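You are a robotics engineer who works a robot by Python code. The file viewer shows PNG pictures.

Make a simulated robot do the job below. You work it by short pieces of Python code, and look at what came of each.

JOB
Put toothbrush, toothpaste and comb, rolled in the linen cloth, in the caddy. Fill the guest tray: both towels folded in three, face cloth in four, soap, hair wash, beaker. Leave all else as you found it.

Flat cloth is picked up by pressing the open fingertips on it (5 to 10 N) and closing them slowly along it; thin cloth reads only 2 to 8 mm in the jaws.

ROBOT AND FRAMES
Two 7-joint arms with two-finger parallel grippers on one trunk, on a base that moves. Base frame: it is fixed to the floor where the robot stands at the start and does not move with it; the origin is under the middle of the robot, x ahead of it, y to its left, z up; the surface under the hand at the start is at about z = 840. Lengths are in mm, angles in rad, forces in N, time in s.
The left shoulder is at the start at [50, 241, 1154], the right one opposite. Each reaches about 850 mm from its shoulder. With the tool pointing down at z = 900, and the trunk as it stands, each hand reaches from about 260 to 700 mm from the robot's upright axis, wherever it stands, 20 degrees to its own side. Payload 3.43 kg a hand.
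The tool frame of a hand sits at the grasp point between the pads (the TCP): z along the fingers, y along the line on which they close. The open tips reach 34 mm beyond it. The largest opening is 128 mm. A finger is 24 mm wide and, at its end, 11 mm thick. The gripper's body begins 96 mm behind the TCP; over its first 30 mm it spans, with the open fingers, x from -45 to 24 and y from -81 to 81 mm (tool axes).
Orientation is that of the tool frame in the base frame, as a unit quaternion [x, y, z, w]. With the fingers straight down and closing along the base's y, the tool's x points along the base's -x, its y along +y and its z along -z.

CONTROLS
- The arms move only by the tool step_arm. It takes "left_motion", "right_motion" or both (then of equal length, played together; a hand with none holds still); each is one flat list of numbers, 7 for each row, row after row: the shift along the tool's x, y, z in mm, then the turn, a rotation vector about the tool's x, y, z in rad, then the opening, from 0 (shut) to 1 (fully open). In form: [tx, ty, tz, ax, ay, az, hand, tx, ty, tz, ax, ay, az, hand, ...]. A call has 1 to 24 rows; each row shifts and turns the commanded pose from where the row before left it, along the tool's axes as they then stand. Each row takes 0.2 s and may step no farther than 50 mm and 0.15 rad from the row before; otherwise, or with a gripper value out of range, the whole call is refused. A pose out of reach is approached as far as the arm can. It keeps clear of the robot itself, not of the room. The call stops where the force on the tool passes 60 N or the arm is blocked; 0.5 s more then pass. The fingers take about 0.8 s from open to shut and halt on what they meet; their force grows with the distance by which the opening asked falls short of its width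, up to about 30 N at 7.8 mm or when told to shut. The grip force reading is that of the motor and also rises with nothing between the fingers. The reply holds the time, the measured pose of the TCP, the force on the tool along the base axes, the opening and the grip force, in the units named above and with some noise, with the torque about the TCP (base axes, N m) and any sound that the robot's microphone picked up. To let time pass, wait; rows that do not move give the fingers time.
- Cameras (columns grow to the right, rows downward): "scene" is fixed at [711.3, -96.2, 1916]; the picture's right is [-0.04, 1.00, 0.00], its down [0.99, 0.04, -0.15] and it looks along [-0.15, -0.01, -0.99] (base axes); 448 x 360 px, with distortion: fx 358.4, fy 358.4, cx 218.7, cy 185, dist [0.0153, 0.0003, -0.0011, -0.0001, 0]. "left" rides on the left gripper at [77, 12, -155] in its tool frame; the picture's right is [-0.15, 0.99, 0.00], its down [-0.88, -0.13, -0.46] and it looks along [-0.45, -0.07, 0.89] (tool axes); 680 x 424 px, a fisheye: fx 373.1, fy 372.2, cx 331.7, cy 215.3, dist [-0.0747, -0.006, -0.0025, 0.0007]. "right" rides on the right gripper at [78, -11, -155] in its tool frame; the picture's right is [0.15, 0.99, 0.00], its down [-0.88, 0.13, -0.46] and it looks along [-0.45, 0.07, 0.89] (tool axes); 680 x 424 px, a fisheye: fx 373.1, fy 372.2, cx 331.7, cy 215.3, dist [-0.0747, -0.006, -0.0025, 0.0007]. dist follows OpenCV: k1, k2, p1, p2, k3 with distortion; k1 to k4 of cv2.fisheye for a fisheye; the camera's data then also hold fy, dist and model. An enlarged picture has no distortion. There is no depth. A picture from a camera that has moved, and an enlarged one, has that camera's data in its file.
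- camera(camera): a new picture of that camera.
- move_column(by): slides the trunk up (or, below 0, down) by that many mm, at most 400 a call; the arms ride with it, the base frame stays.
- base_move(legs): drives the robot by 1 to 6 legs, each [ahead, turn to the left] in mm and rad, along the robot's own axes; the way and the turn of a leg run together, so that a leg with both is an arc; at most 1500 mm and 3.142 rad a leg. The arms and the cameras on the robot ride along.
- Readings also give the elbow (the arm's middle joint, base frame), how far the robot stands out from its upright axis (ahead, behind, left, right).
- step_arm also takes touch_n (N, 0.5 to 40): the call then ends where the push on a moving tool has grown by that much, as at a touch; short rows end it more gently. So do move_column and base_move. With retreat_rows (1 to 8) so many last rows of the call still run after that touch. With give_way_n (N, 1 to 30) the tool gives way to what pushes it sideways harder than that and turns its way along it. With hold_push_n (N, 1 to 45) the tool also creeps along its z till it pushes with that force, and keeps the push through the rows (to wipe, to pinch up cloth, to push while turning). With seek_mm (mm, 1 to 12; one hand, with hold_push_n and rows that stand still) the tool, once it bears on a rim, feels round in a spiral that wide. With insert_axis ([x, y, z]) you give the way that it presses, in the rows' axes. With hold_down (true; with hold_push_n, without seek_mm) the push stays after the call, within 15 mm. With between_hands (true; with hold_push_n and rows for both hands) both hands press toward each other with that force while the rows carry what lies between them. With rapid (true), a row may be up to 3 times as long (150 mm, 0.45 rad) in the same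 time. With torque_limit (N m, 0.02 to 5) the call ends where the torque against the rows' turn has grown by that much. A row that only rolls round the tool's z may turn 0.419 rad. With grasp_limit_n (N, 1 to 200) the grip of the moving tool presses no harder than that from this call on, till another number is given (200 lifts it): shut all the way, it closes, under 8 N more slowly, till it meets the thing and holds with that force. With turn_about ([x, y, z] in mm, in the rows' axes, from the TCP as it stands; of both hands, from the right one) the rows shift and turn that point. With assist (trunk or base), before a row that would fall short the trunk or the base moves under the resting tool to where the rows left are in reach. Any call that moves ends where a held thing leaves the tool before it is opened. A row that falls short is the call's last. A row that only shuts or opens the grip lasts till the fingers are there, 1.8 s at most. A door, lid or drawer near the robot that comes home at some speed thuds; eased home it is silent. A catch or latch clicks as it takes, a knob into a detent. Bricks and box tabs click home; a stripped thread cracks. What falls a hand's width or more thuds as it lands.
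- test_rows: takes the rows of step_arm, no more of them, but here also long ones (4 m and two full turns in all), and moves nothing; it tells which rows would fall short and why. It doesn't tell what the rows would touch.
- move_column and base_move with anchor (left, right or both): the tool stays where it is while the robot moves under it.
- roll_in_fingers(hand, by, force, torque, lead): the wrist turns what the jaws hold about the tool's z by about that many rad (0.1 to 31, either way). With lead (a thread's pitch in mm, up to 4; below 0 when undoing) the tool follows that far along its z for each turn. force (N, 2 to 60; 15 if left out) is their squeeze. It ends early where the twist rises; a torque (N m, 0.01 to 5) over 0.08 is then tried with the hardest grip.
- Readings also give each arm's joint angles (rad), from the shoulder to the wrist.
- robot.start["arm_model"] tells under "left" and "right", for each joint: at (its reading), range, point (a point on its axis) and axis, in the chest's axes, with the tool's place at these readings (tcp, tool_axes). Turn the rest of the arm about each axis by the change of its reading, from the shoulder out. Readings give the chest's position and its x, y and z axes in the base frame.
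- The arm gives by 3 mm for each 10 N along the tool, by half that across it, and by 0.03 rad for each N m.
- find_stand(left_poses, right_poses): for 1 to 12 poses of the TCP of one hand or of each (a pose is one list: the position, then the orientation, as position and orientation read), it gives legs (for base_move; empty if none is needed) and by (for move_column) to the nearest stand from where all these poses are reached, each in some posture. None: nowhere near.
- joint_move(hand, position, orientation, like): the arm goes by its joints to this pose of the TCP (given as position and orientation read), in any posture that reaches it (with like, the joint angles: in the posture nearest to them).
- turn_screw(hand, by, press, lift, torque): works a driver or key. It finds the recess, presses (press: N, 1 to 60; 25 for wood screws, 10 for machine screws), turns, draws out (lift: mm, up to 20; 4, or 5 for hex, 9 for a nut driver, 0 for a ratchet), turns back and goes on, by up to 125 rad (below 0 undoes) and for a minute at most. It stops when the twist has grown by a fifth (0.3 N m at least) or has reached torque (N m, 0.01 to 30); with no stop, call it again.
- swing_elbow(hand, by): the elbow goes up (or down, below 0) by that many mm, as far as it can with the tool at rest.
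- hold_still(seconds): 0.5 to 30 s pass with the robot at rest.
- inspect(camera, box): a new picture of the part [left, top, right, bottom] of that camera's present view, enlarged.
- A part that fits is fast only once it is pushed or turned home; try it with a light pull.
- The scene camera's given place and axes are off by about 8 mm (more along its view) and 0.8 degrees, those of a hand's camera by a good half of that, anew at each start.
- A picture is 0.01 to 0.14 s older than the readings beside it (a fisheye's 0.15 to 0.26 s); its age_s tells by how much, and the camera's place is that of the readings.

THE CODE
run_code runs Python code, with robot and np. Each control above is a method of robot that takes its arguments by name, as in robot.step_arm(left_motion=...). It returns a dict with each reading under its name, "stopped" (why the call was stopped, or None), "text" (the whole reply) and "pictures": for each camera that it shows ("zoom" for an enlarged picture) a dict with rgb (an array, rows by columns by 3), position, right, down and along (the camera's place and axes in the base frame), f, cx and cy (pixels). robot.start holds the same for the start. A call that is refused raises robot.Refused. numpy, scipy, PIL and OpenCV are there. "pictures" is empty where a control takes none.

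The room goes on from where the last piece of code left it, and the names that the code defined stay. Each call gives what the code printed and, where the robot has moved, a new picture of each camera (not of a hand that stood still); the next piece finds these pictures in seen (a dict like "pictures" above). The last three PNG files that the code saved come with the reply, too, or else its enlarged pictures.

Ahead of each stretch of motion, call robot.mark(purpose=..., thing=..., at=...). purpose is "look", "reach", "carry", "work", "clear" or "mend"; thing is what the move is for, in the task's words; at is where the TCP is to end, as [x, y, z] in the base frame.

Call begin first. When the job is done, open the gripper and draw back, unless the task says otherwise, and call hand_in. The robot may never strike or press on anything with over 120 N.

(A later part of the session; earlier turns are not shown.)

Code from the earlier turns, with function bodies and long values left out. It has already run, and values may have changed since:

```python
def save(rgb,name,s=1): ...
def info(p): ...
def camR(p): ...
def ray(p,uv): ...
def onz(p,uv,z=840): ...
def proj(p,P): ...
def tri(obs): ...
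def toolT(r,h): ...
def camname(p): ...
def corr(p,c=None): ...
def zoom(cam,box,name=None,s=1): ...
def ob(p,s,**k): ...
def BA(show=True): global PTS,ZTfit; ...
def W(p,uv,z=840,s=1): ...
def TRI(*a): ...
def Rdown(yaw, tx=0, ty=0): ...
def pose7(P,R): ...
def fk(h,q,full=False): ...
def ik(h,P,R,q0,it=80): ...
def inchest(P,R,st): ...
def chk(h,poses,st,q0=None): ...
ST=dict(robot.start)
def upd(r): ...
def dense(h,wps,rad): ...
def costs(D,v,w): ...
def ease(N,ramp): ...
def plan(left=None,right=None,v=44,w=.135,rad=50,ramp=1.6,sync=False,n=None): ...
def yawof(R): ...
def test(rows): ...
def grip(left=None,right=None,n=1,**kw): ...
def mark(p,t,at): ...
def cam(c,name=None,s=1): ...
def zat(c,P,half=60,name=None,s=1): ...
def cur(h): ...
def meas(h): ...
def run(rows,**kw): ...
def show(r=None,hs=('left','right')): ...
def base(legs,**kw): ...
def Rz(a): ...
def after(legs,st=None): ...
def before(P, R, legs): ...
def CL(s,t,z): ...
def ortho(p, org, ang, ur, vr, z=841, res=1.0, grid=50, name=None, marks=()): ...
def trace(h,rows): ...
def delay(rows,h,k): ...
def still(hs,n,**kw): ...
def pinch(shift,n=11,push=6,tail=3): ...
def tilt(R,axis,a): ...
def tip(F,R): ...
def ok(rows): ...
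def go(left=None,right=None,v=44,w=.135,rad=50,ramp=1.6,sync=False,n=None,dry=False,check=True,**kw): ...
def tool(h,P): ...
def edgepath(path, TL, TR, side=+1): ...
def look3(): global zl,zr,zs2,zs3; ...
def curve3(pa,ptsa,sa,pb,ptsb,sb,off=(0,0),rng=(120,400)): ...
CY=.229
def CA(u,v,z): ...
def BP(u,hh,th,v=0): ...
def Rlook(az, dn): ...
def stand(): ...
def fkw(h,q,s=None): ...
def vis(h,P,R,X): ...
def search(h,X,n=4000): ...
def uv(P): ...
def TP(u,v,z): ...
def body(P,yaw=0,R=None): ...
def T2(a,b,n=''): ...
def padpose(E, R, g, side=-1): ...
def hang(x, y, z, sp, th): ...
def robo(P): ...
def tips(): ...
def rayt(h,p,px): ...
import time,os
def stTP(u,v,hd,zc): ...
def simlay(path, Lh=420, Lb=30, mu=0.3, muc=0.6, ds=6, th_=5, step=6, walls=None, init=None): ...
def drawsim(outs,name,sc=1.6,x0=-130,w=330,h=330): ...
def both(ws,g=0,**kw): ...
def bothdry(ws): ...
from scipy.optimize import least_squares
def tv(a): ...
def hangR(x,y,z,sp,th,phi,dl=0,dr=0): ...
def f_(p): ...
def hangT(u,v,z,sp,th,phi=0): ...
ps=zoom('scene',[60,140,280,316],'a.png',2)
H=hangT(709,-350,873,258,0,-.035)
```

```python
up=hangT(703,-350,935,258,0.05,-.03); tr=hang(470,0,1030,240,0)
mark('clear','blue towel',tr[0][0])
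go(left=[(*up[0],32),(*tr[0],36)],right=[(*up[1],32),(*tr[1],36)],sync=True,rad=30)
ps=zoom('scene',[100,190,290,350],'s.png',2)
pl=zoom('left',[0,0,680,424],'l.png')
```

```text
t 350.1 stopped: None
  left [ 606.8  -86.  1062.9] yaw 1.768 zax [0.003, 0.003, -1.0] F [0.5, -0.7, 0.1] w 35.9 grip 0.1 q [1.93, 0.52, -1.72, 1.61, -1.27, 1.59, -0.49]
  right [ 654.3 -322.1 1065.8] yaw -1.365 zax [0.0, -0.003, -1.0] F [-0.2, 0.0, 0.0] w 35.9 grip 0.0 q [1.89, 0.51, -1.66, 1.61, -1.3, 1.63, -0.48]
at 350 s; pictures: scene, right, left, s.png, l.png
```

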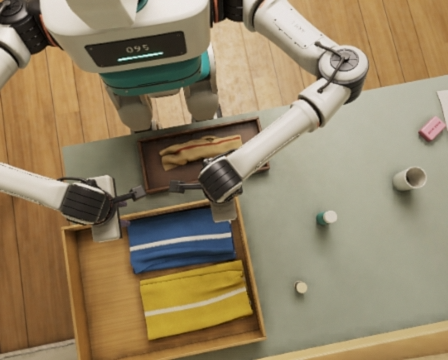

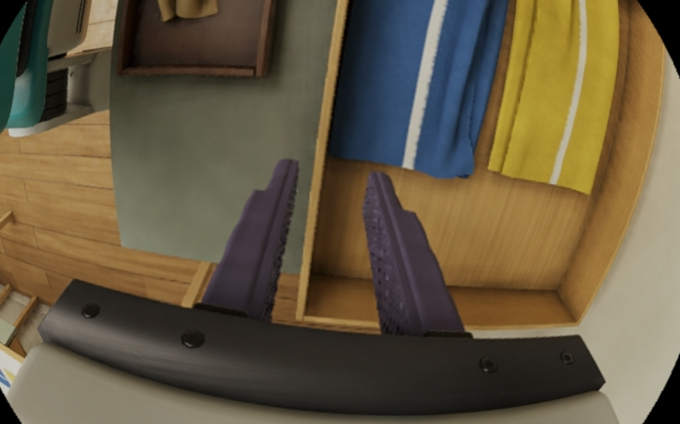

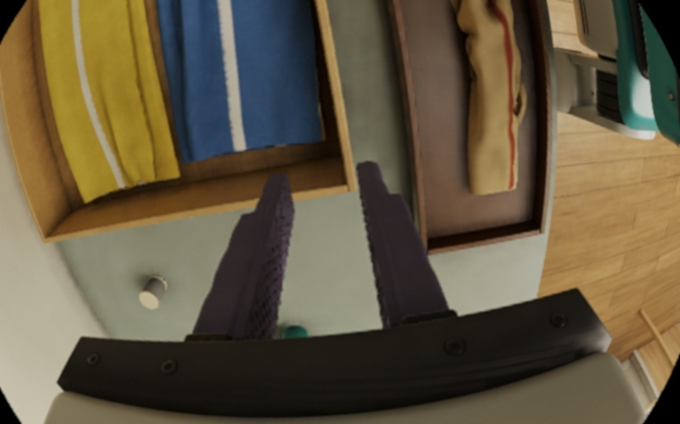

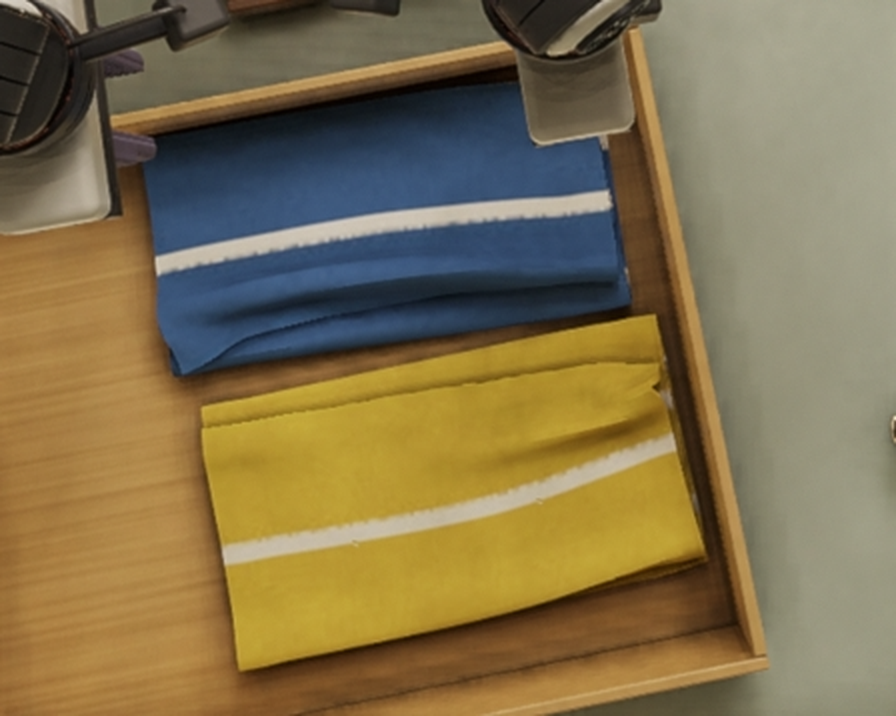

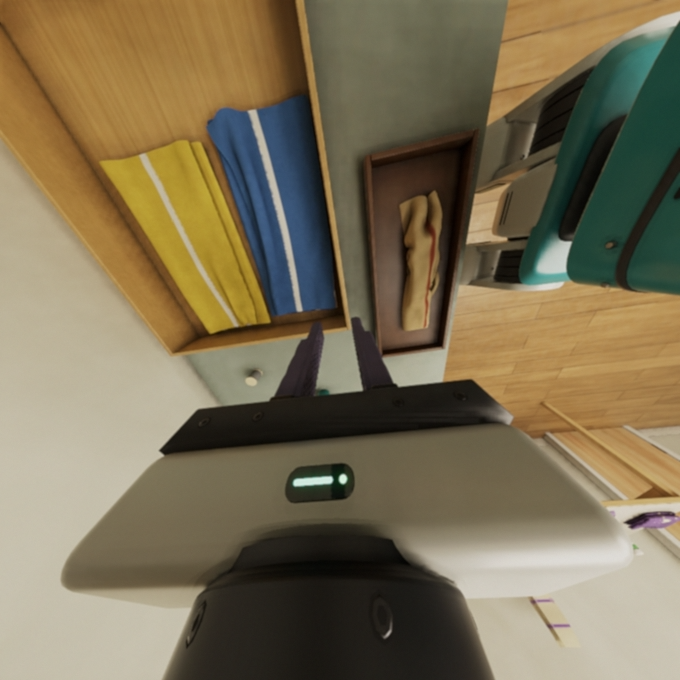

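```python
print(np.round(uv(W(pl,[(543,403),(560,432),(640,430)],0))).tolist(), np.round(uv(W(pl,[(605,503),(679,497),(610,525)],840))).tolist())
print(np.round(uv(W(ps,[(143,162),(176,375),(630,303),(601,145),(178,360),(612,280),(400,312)],866,2))).tolist())
p0=cam('scene'); print(np.round(uv(W(p0,[(103,100),(125,125),(190,118),(215,85),(160,100)],700))).tolist())
ps2=zoom('scene',[380,90,448,200],'s.png',2)
```

```text
[[-1390.0, 1465.0, 0.0], [-1807.0, 2056.0, 0.0], [-2767.0, 2189.0, 0.0]] [[-727.0, 1189.0, 840.0], [-1087.0, 1176.0, 840.0], [-972.0, 1597.0, 840.0]]
[[582.0, -498.0, 866.0], [720.0, -499.0, 866.0], [733.0, -206.0, 866.0], [630.0, -204.0, 866.0], [711.0, -497.0, 866.0], [717.0, -215.0, 866.0], [710.0, -352.0, 866.0]]
[[112.0, -548.0, 700.0], [218.0, -487.0, 700.0], [237.0, -258.0, 700.0], [133.0, -147.0, 700.0], [151.0, -350.0, 700.0]]
at 350 s; pictures: s.png
```

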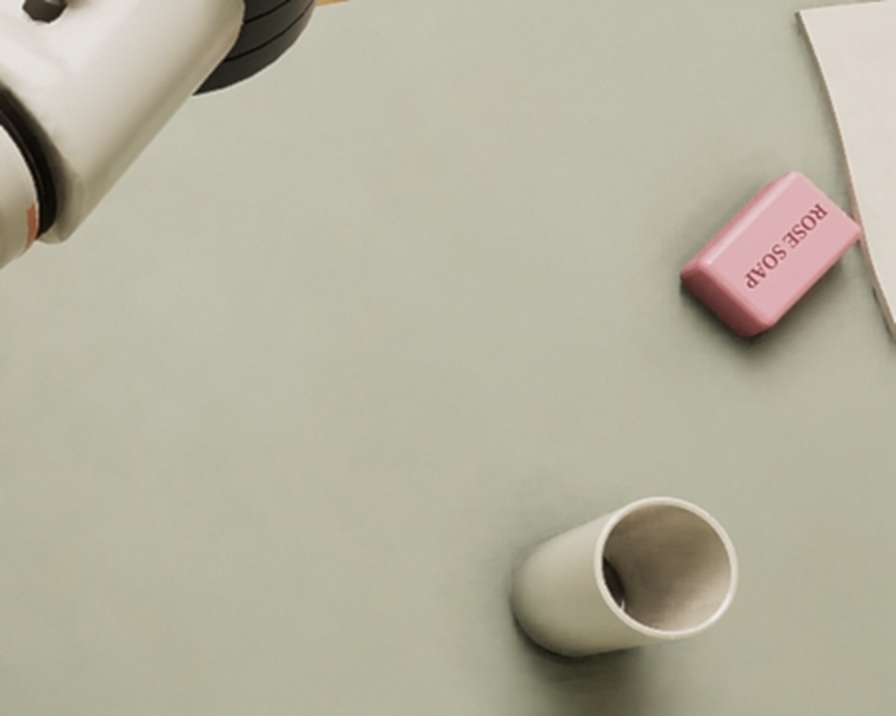

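```python
x,y,t=ST['robot x, y, heading']; hd=t-CY
def f_(p): 
    a=after([[p[0],0],[-70,-np.pi/2-hd],[p[1],0]]); q=uv([a[0],a[1],0])[0]; return [q[0]+25,q[1]-640]
p_=least_squares(f_,[-90,-900]).x
legs=[[p_[0],0],[-70,-np.pi/2-hd],[p_[1],0],[0,np.pi/2+.02]]; print(np.round(legs,2))
mark('reach','face cloth',TP(472,758,878))
base(legs)
x,y,t=ST['robot x, y, heading']; print(uv([x,y,0]),t-CY,uv(tips()))
pl=zoom('left',[0,0,680,424],'l.png'); pr=zoom('right',[0,0,680,424],'r.png')
```

```text
[[ -79.     0. ]
 [ -70.    -1.5]
 [-920.1    0. ]
 [   0.     1.6]]
t 363.7 stopped: None
  left [ 265.3  846.4 1063.5] yaw 1.822 zax [0.001, 0.002, -1.0] F [-0.2, -0.9, 0.3] w 35.9 grip 0.1 q [1.92, 0.52, -1.72, 1.61, -1.27, 1.59, -0.5]
  right [ 326.   611.1 1065. ] yaw -1.311 zax [0.0, -0.003, -1.0] F [0.0, 0.0, -0.5] w 35.9 grip 0.1 q [1.88, 0.51, -1.66, 1.6, -1.3, 1.63, -0.49]
  base [-161.1, 611.4, 0.251] chest [-161.3, 609.9, 1194.5] out [538.0, 280.0, 441.0, 437.0]
[[-18.1 632.    0. ]] 0.021999999999999992 [[ 450.6  764.1 1029.5]
 [ 456.2  521.  1031. ]]
at 364 s; pictures: scene, right, left, l.png, r.png
```

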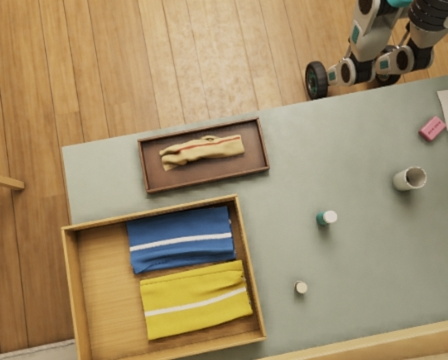

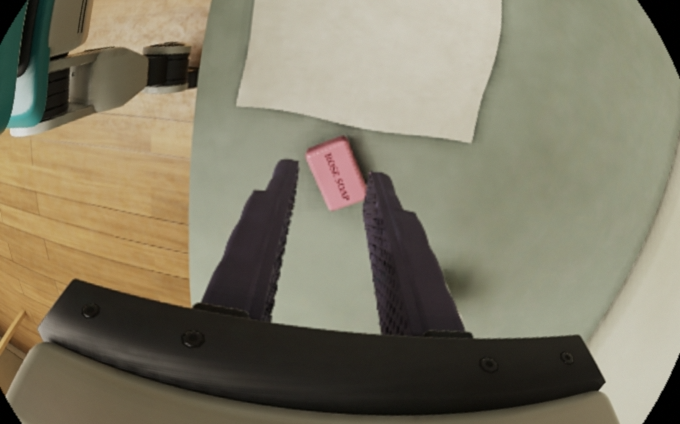

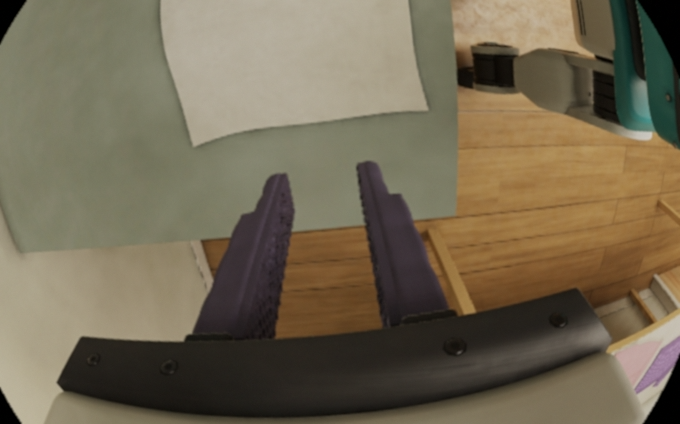

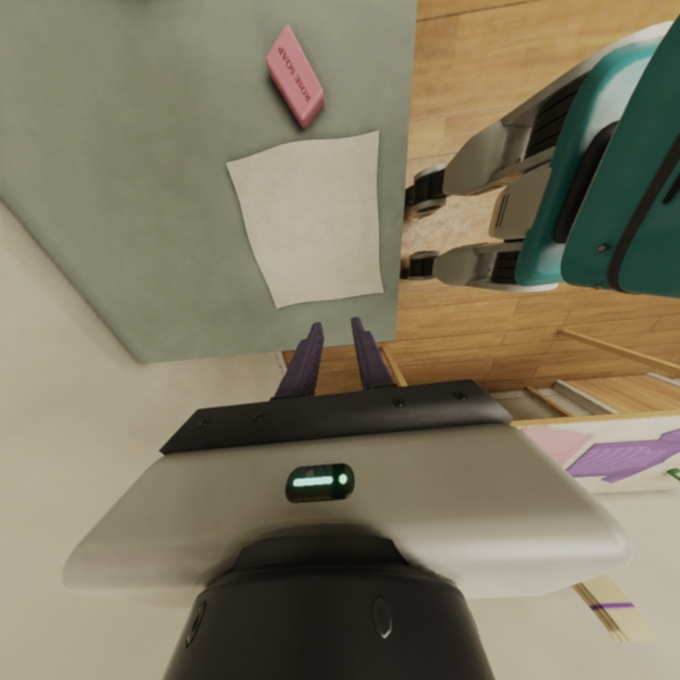

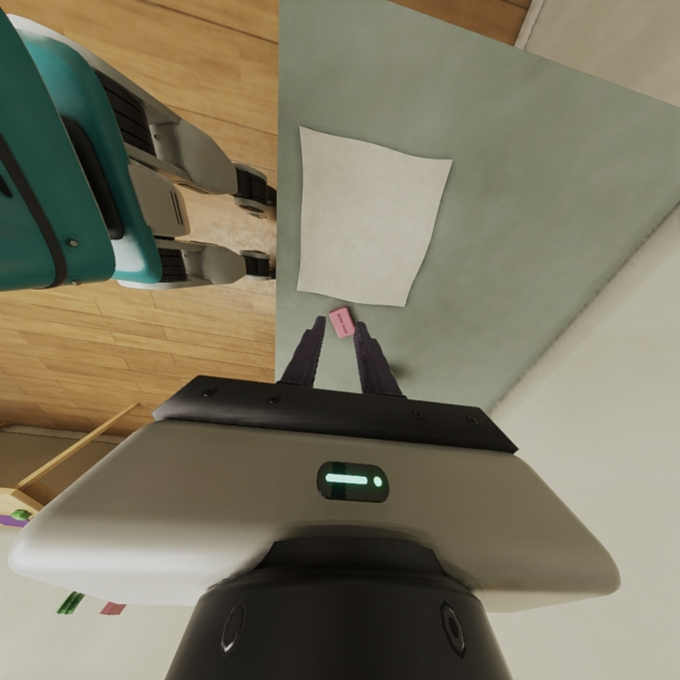

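```python
cl=cam('left'); cr=cam('right')
im1=ortho(cl,(0,0),CY,(320,640),(620,820),z=844,res=.5,grid=20); im2=ortho(cr,(0,0),CY,(320,640),(420,620),z=844,res=.5,grid=20)
save(np.hstack([im1,im2]),'o.png')
print(np.round(uv(W(cl,[(428,110),(194,147),(300,124)],844))).tolist(), np.round(uv(W(cr,[(237,106),(472,142),(350,126)],844))).tolist())
for l_,r_ in [((383,292),(299,126)),((277,308),(453,160)),((379,131),(297,290)),((227,163),(405,306))]:
    Q=TRI((pl,l_,1),(pr,r_,1)); print(np.round(uv(Q[0])),Q[1])
```

```text
[[346.0, 765.0, 844.0], [597.0, 773.0, 844.0], [478.0, 767.0, 844.0]] [[359.0, 517.0, 844.0], [611.0, 528.0, 844.0], [477.0, 515.0, 844.0]]
[[347. 764. 845.]] [0.1, 0.1]
[[595. 770. 852.]] [1.3, 1.3]
[[357. 517. 845.]] [2.4, 2.4]
[[599. 533. 866.]] [2.7, 2.7]
at 364 s; pictures: o.png
```

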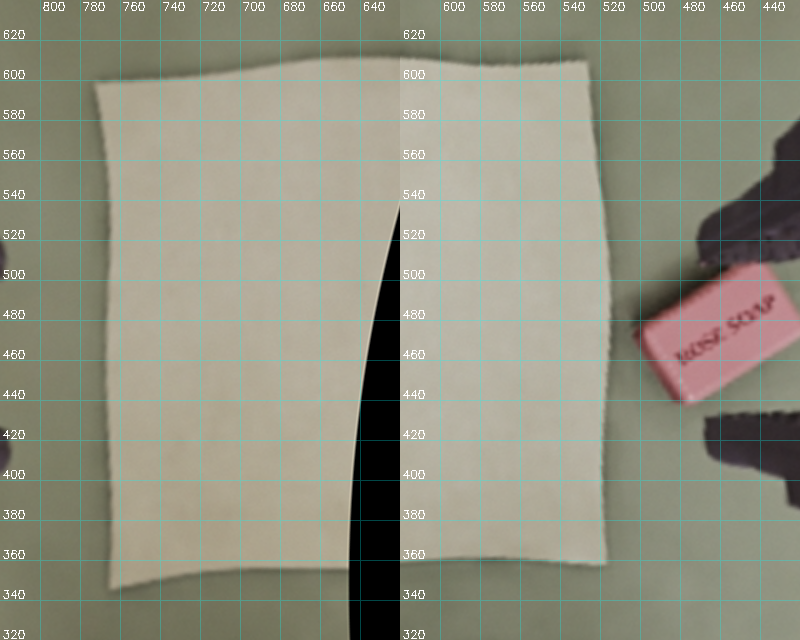

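```python
H0=hangT(477.5,641.5,880,228,0,.047); H1=hangT(477.5,641.5,846,228,0,.047)
go(left=[(*H0[0],38),(*H1[0],38)],right=[(*H0[1],38),(*H1[1],38)],sync=True,v=32)
a1=zat('left',tips()[0],110,'a1.png'); a2=zat('right',tips()[1],110,'a2.png'); print(uv(tips()))
```

```text
t 365.9 stopped: None
  left [289.5 843.5 879.9] yaw 1.842 zax [-0.003, -0.0, -1.0] F [-0.4, 0.0, -0.1] w 37.7 grip 0.0 q [1.62, 0.44, -1.89, 1.52, -1.51, 1.28, -0.49]
  right [350.  623.7 879.7] yaw -1.293 zax [0.0, 0.0, -1.0] F [-0.4, -0.4, 0.1] w 38.4 grip 0.0 q [1.58, 0.44, -1.83, 1.5, -1.54, 1.32, -0.54]
[[473.3 755.8 845.9]
 [482.4 528.  845.7]]
at 366 s; pictures: scene, right, left, a1.png, a2.png
```

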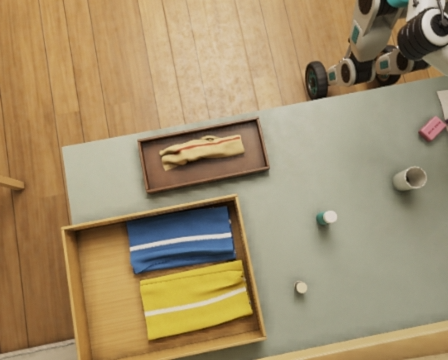

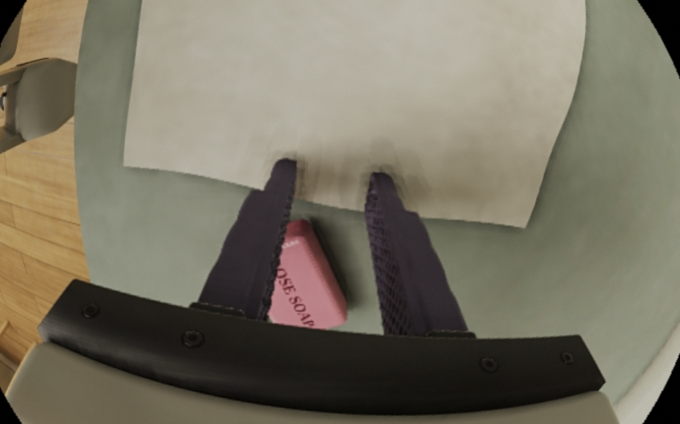

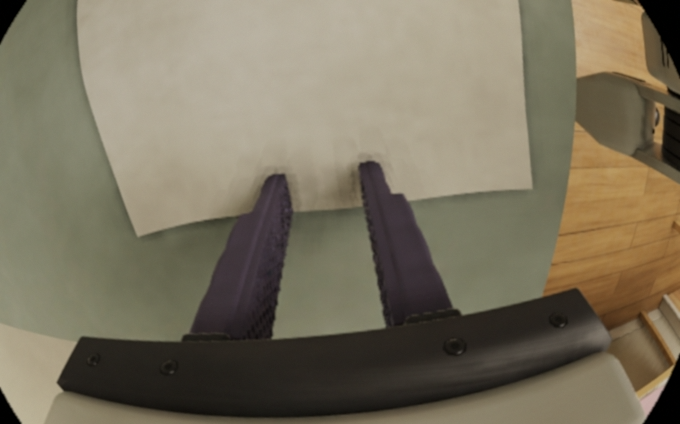

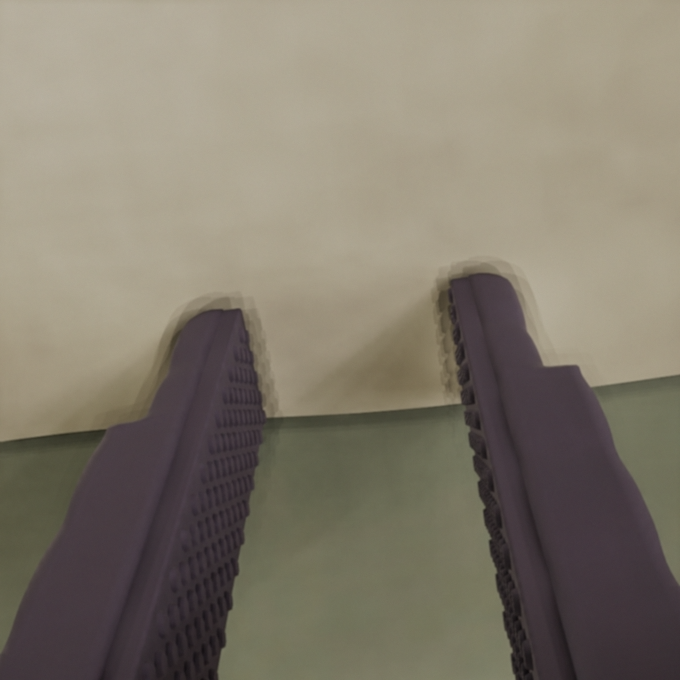

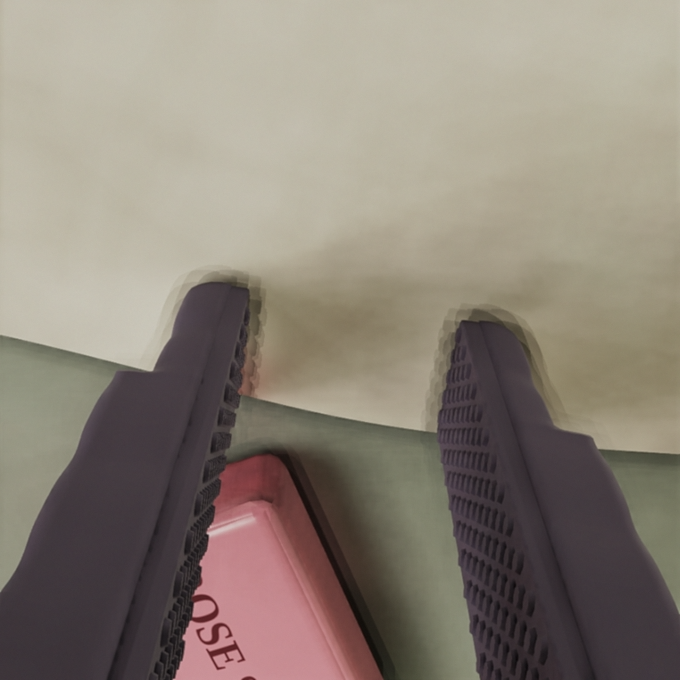

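```python
cl=cam('left'); cr=cam('right')
print([np.round(tool('left',W(cl,p_,845).ravel())).tolist() for p_ in[(532,188),(139,236)]],[np.round(tool('right',W(cr,p_,845).ravel())).tolist() for p_ in[(124,165),(527,227)]])
still(['left','right'],5,hold_push_n=6)
pinch({'left':[0,0,0],'right':[0,0,0]},n=8)
a1=zat('left',tips()[0],80,'a1.png'); a2=zat('right',tips()[1],80,'a2.png'); print(uv(tips()))
```

```text
[[-15.0, 127.0, 35.0], [-14.0, -122.0, 35.0]] [[-5.0, -124.0, 35.0], [-7.0, 128.0, 35.0]]
t 367.1 stopped: None
  left [289.5 843.1 878.3] yaw 1.845 zax [0.002, -0.001, -1.0] F [-0.7, 0.4, 5.5] w 37.7 grip 0.0 q [1.61, 0.44, -1.89, 1.52, -1.51, 1.27, -0.49]
  right [350.4 623.5 878.2] yaw -1.293 zax [0.002, -0.001, -1.0] F [-0.9, -1.7, 8.2] w 38.4 grip 0.2 q [1.58, 0.44, -1.83, 1.5, -1.55, 1.31, -0.54]
t 375.9 stopped: None
  left [289.1 842.6 877.3] yaw 1.845 zax [0.007, -0.0, -1.0] F [-0.1, -0.5, 4.7] w 6.1 grip 4.9 q [1.62, 0.44, -1.89, 1.53, -1.52, 1.27, -0.48]
  right [350.2 624.4 877.7] yaw -1.293 zax [0.0, 0.0, -1.0] F [-0.6, 0.5, 6.9] w 4.5 grip 29.7 q [1.57, 0.44, -1.83, 1.5, -1.55, 1.31, -0.54]
[[473.1 754.9 843.3]
 [482.8 528.6 843.7]]
at 376 s; pictures: scene, right, left, a1.png, a2.png
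```

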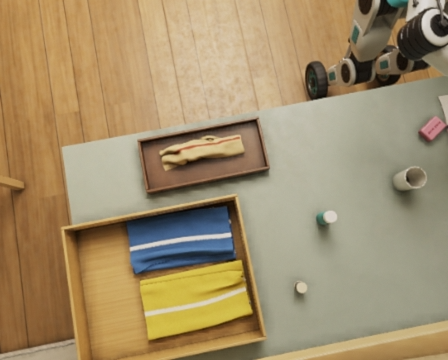

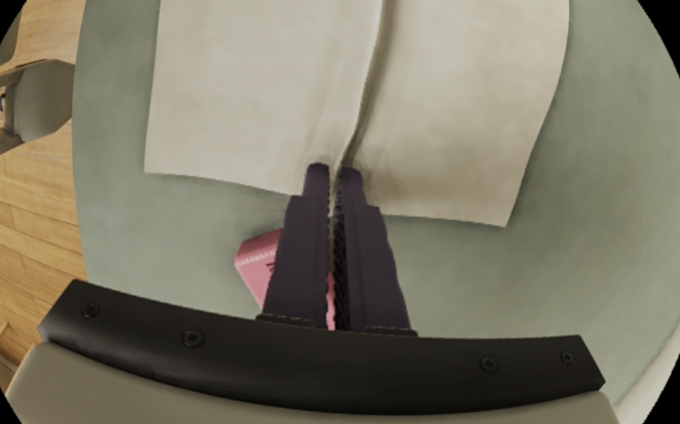

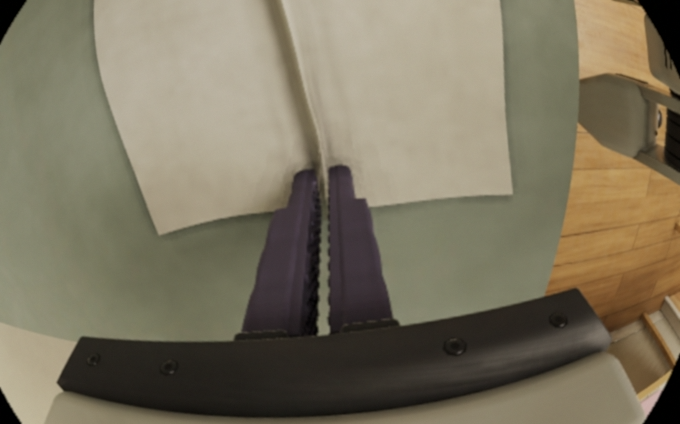

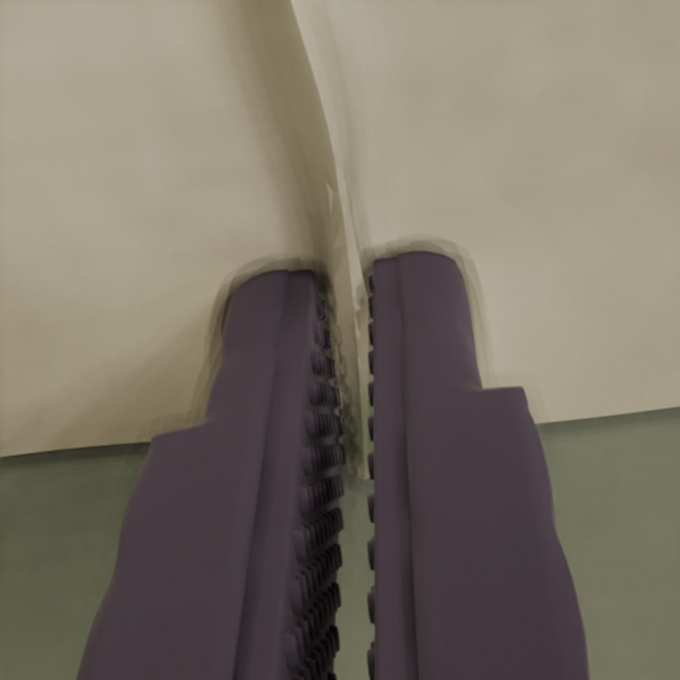

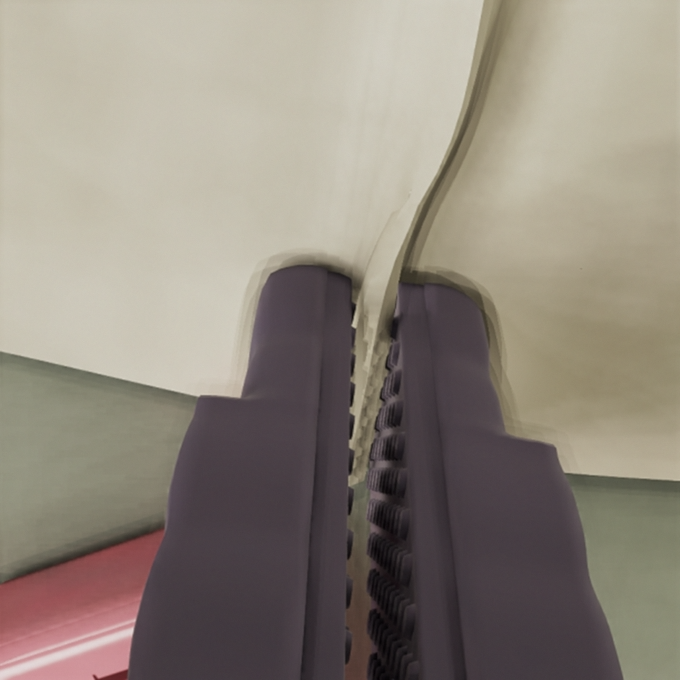

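```python
mark('work','fold face cloth in half',TP(380,757,885))
both([(478,642,930,226,.05,.04),(490,644,968,226,.12,.02),(512,645,970,226,.15,0)],v=24,rad=20)
time.sleep(.7)
pl=zoom('left',[100,0,560,330],'l.png'); pr=zoom('right',[100,0,560,330],'r.png')
```

```text
t 378.0 stopped: None
  left [ 321.5  853.1 1003. ] yaw 1.802 zax [0.145, 0.035, -0.989] F [-0.5, -0.7, 0.9] w 5.9 grip 4.5 q [1.81, 0.47, -1.77, 1.55, -1.48, 1.41, -0.53]
  right [ 374.1  632.5 1000.9] yaw -1.339 zax [0.141, 0.033, -0.989] F [-0.5, -0.4, -0.5] w 4.2 grip 29.7 q [1.78, 0.48, -1.72, 1.57, -1.52, 1.44, -0.46]
at 379 s; pictures: scene, right, left, l.png, r.png
```

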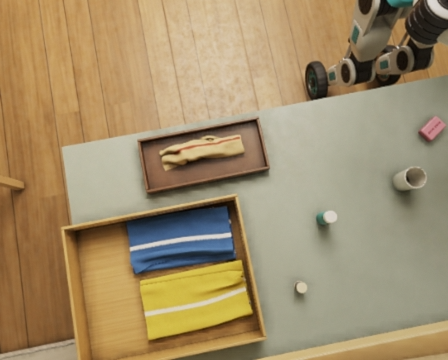

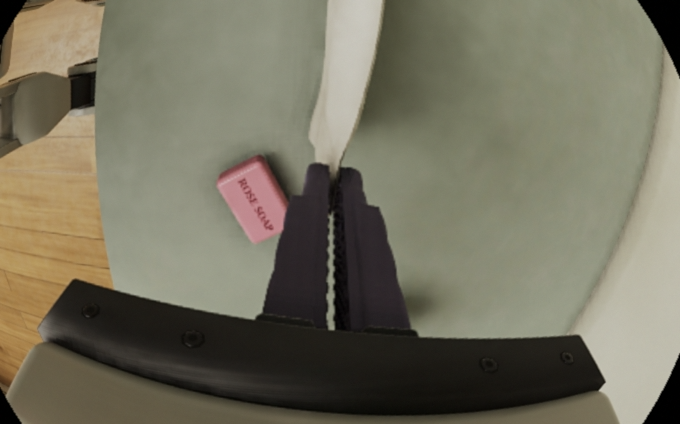

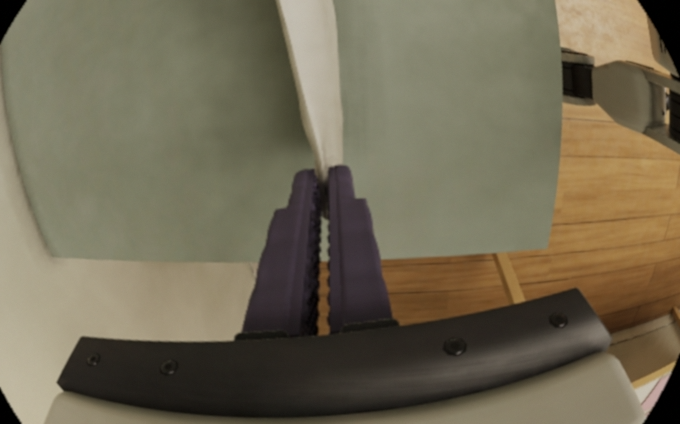

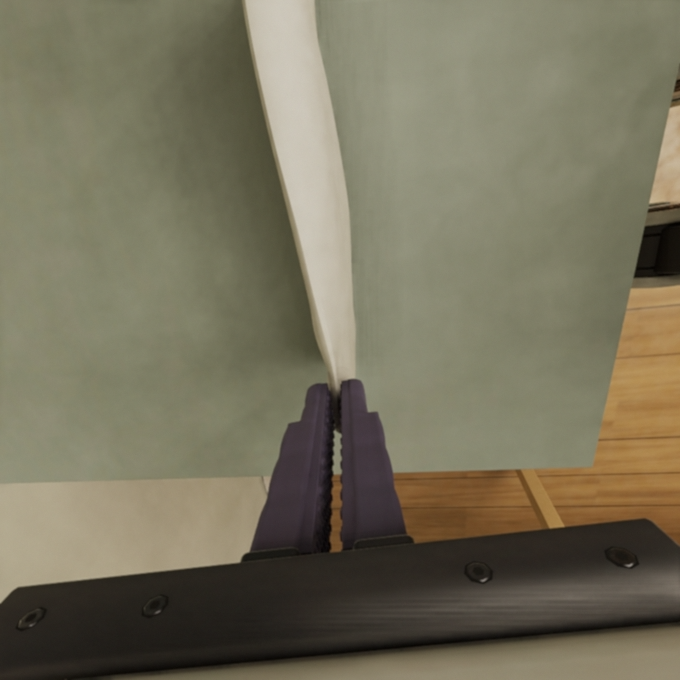

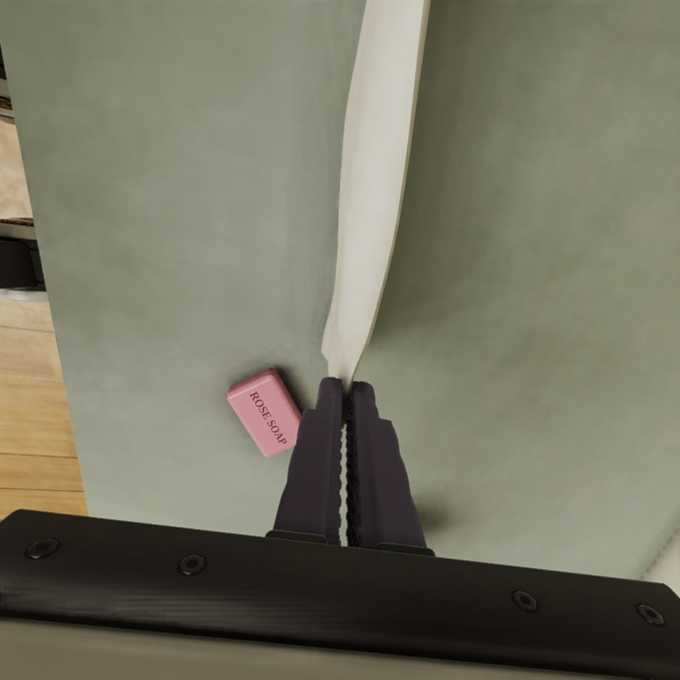

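```python
both([(496,650,948,226,.2),(448,652,906,226,.35),(402,652,868,226,.5),(388,652,856,226,.55)],v=20,rad=20)
print(uv(tips()))
pl=zoom('left',[100,0,560,330],'l.png'); pr=zoom('right',[100,0,560,330],'r.png')
```

```text
t 381.5 stopped: None
  left [189.9 829.4 883. ] yaw 1.801 zax [0.512, 0.119, -0.851] F [1.0, 0.1, 1.0] w 5.7 grip 4.4 q [1.61, 0.61, -2.08, 2.35, -2.46, 1.37, 0.37]
  right [237.1 608.8 883.3] yaw -1.341 zax [0.513, 0.116, -0.851] F [0.5, -0.5, -0.5] w 4.2 grip 30.2 q [1.58, 0.48, -2.04, 2.32, -2.41, 1.46, 0.47]
[[391.1 764.6 854.1]
 [387.  539.  854.4]]
at 382 s; pictures: scene, right, left, l.png, r.png
```

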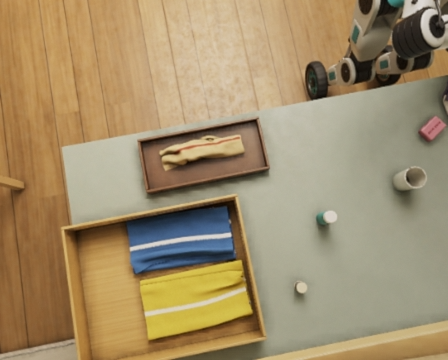

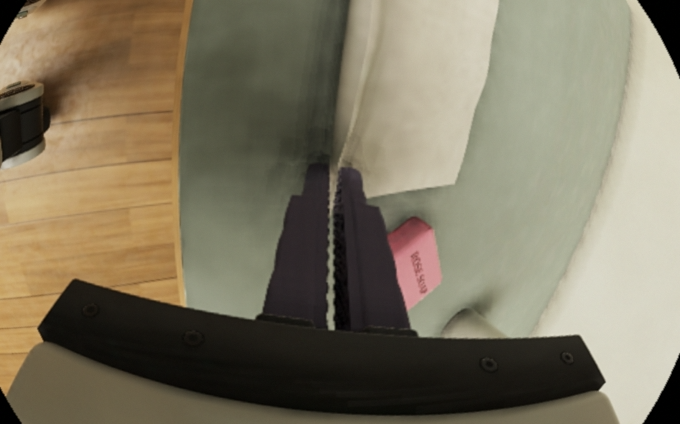

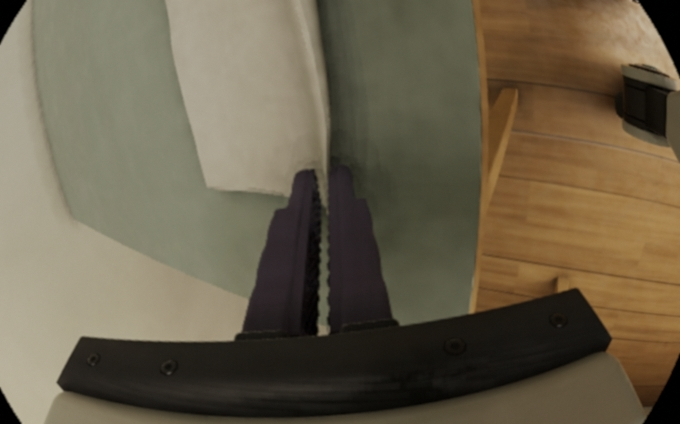

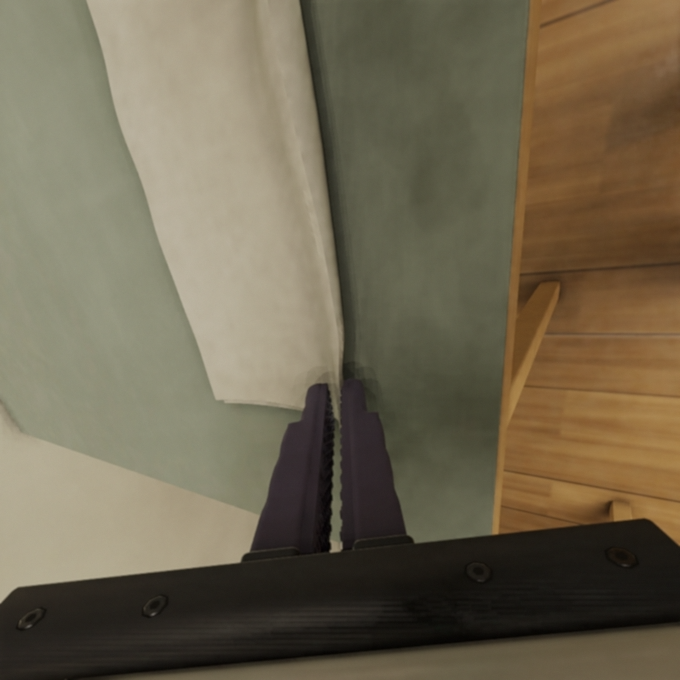

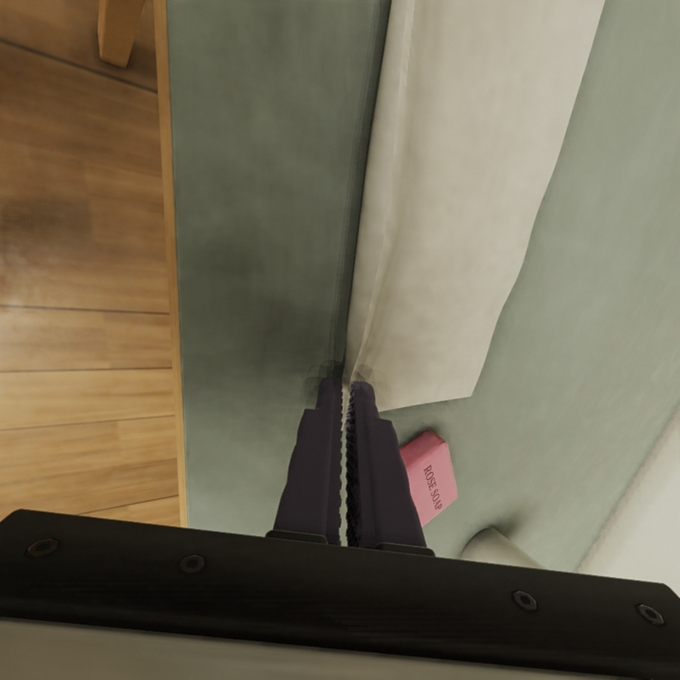

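```python
o1=hangT(385,652,860,226,.55); o2=hangT(362,652,900,240,.45)
mark('clear','face cloth',o2[0][0])
go(left=[(*o1[0],22)],right=[(*o1[1],22)],v=3,ramp=0,sync=True)
RF=Rdown(CY+np.pi); park=body([360,-300,1080],-np.pi/2+.3)
mid=tip(TP(415,730,950),Rdown(CY+np.pi/2+.7))
mark('reach','face cloth',TP(435,652,882))
go(left=[(*o2[0],24),(*mid,40),(*tip(TP(435,652,905),RF),50)],right=[(*o2[1],24),(*body([380,-220,1010],-np.pi/2+.15),24),(*park,24)],rad=25,sync=True)
pl=zoom('left',[0,0,680,424],'l.png'); cl=cam('left')
im1=ortho(cl,(0,0),CY,(330,540),(490,820),z=848,res=.5,grid=20,name='o.png')
```

```text
t 382.7 stopped: None
  left [180.9 827.6 888. ] yaw 1.799 zax [0.51, 0.119, -0.852] F [-0.2, 0.0, 0.3] w 22.1 grip 0.0 q [1.62, 0.61, -2.08, 2.38, -2.45, 1.39, 0.38]
  right [235.6 608.9 887.9] yaw -1.342 zax [0.508, 0.117, -0.853] F [-0.4, 0.1, 0.6] w 21.9 grip 0.1 q [1.59, 0.48, -2.03, 2.34, -2.4, 1.47, 0.47]
t 386.5 stopped: None
  left [273.4 734.6 937. ] yaw -2.911 zax [-0.003, 0.006, -1.0] F [0.0, 0.1, 0.6] w 50.3 grip 0.0 q [1.7, 0.22, -1.79, 1.54, -1.44, 1.39, 1.28]
  right [ 262.2  410.  1079. ] yaw -1.022 zax [-0.002, 0.001, -1.0] F [-0.8, -1.3, 0.8] w 23.7 grip 0.0 q [2.05, 1.2, -1.7, 2.1, -1.25, 1.76, -0.94]
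at 387 s; pictures: scene, right, left, l.png, o.png
```

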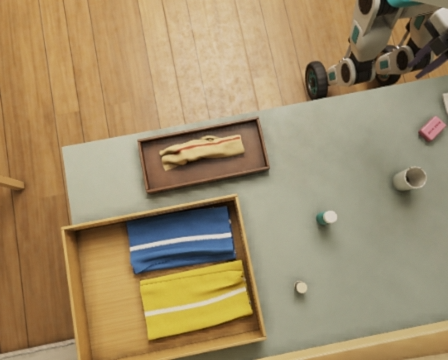

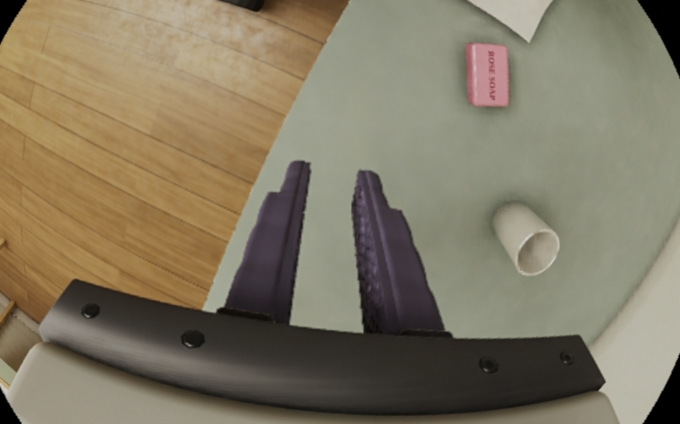

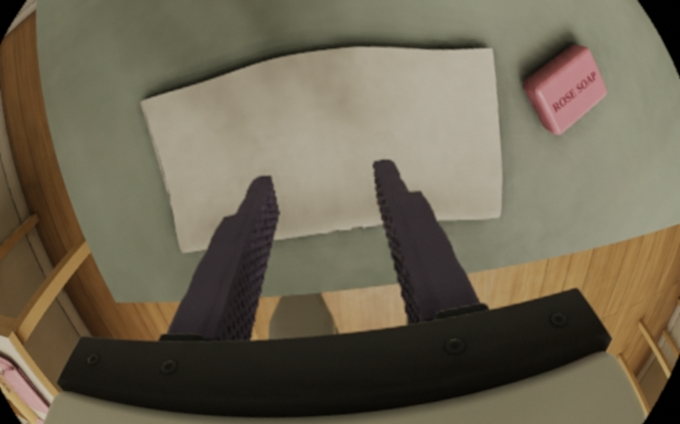

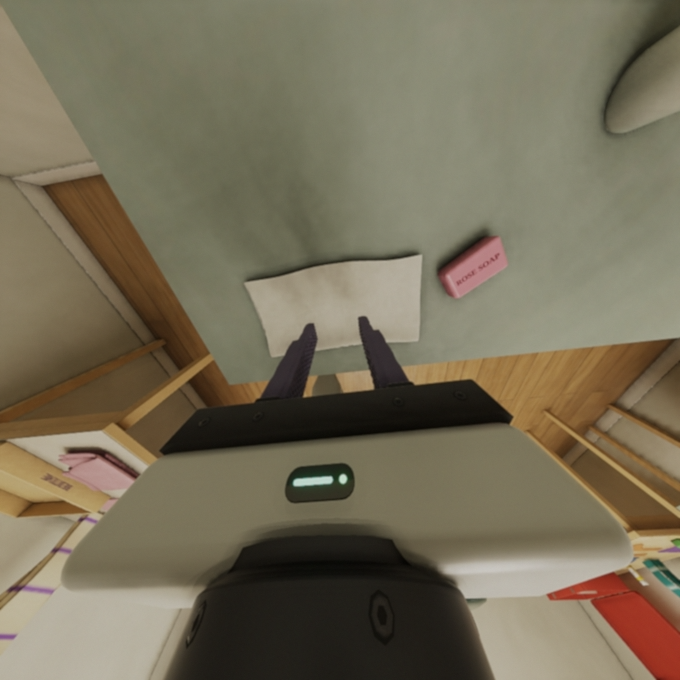

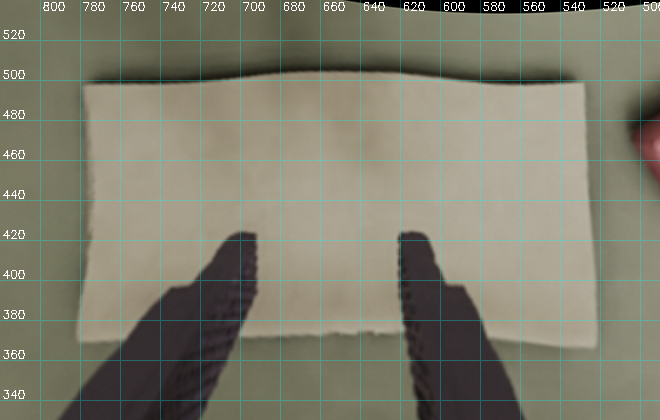

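```python
go(left=[(TP(437,651,884.5),RF,50)],v=16)
still(['left'],5,hold_push_n=6)
rows=np.zeros((13,7)); rows[:9,6]=np.linspace(50,0,10)[1:]/128; rows[1:10,0]=1e-3
run({'left':rows},hold_push_n=6)
a1=zoom('left',[100,0,560,330],'a1.png'); a2=zat('left',tips()[0],70,'a2.png')
```

```text
t 387.8 stopped: None
  left [276.8 733.  883.9] yaw -2.911 zax [-0.005, 0.006, -1.0] F [0.4, 0.3, 0.4] w 50.3 grip 0.0 q [1.6, 0.19, -1.85, 1.5, -1.52, 1.31, 1.27]
t 389.0 stopped: None
  left [276.9 732.  880.6] yaw -2.911 zax [-0.003, 0.006, -1.0] F [-0.1, 1.5, 6.6] w 49.8 grip 0.2 q [1.6, 0.19, -1.85, 1.5, -1.52, 1.31, 1.27]
t 398.4 stopped: None
  left [277.7 732.1 880.6] yaw -2.913 zax [-0.006, -0.005, -1.0] F [0.4, -1.1, 6.0] w 7.2 grip 7.0 q [1.6, 0.2, -1.84, 1.5, -1.52, 1.3, 1.26]
at 398 s; pictures: scene, left, a1.png, a2.png
```

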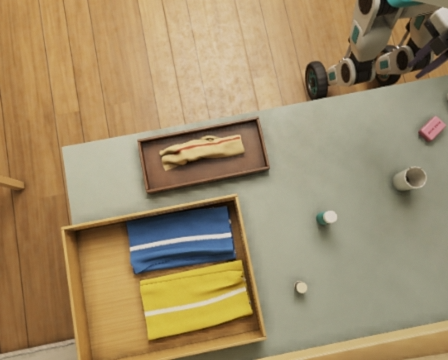

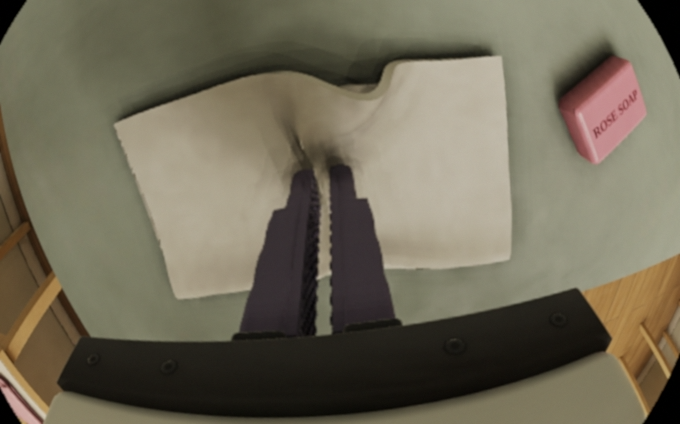

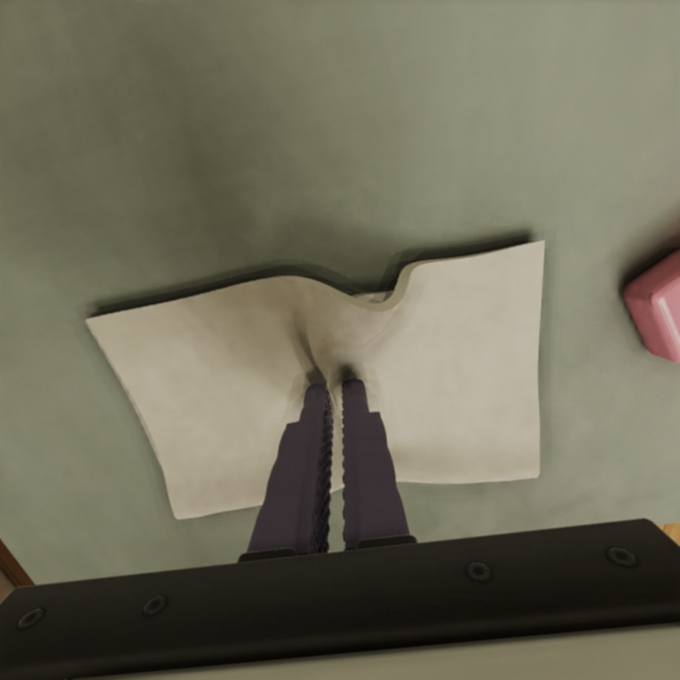

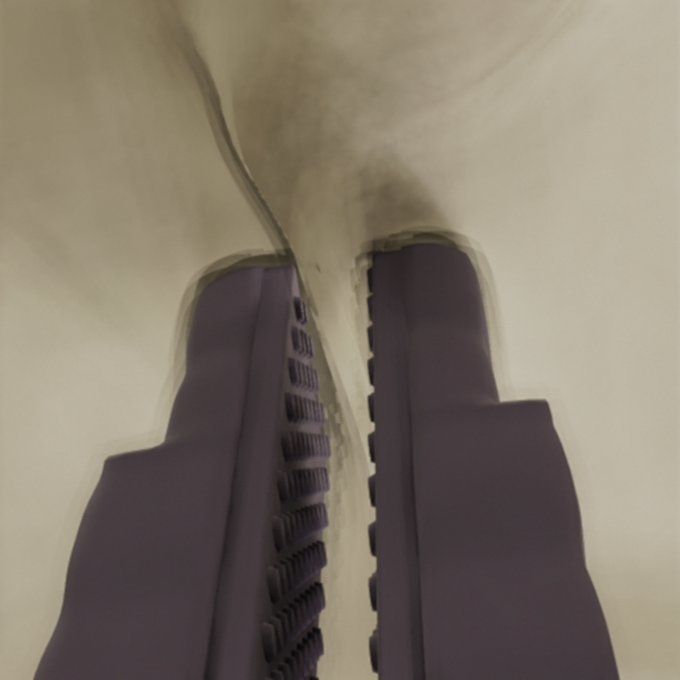

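```python
a1=zoom('left',[270,30,430,190],'a1.png'); a2=zoom('left',[250,190,390,330],'a2.png')
pr=zoom('right',[380,0,600,100],'r.png')
```

```text
at 398 s; pictures: a1.png, a2.png, r.png
```

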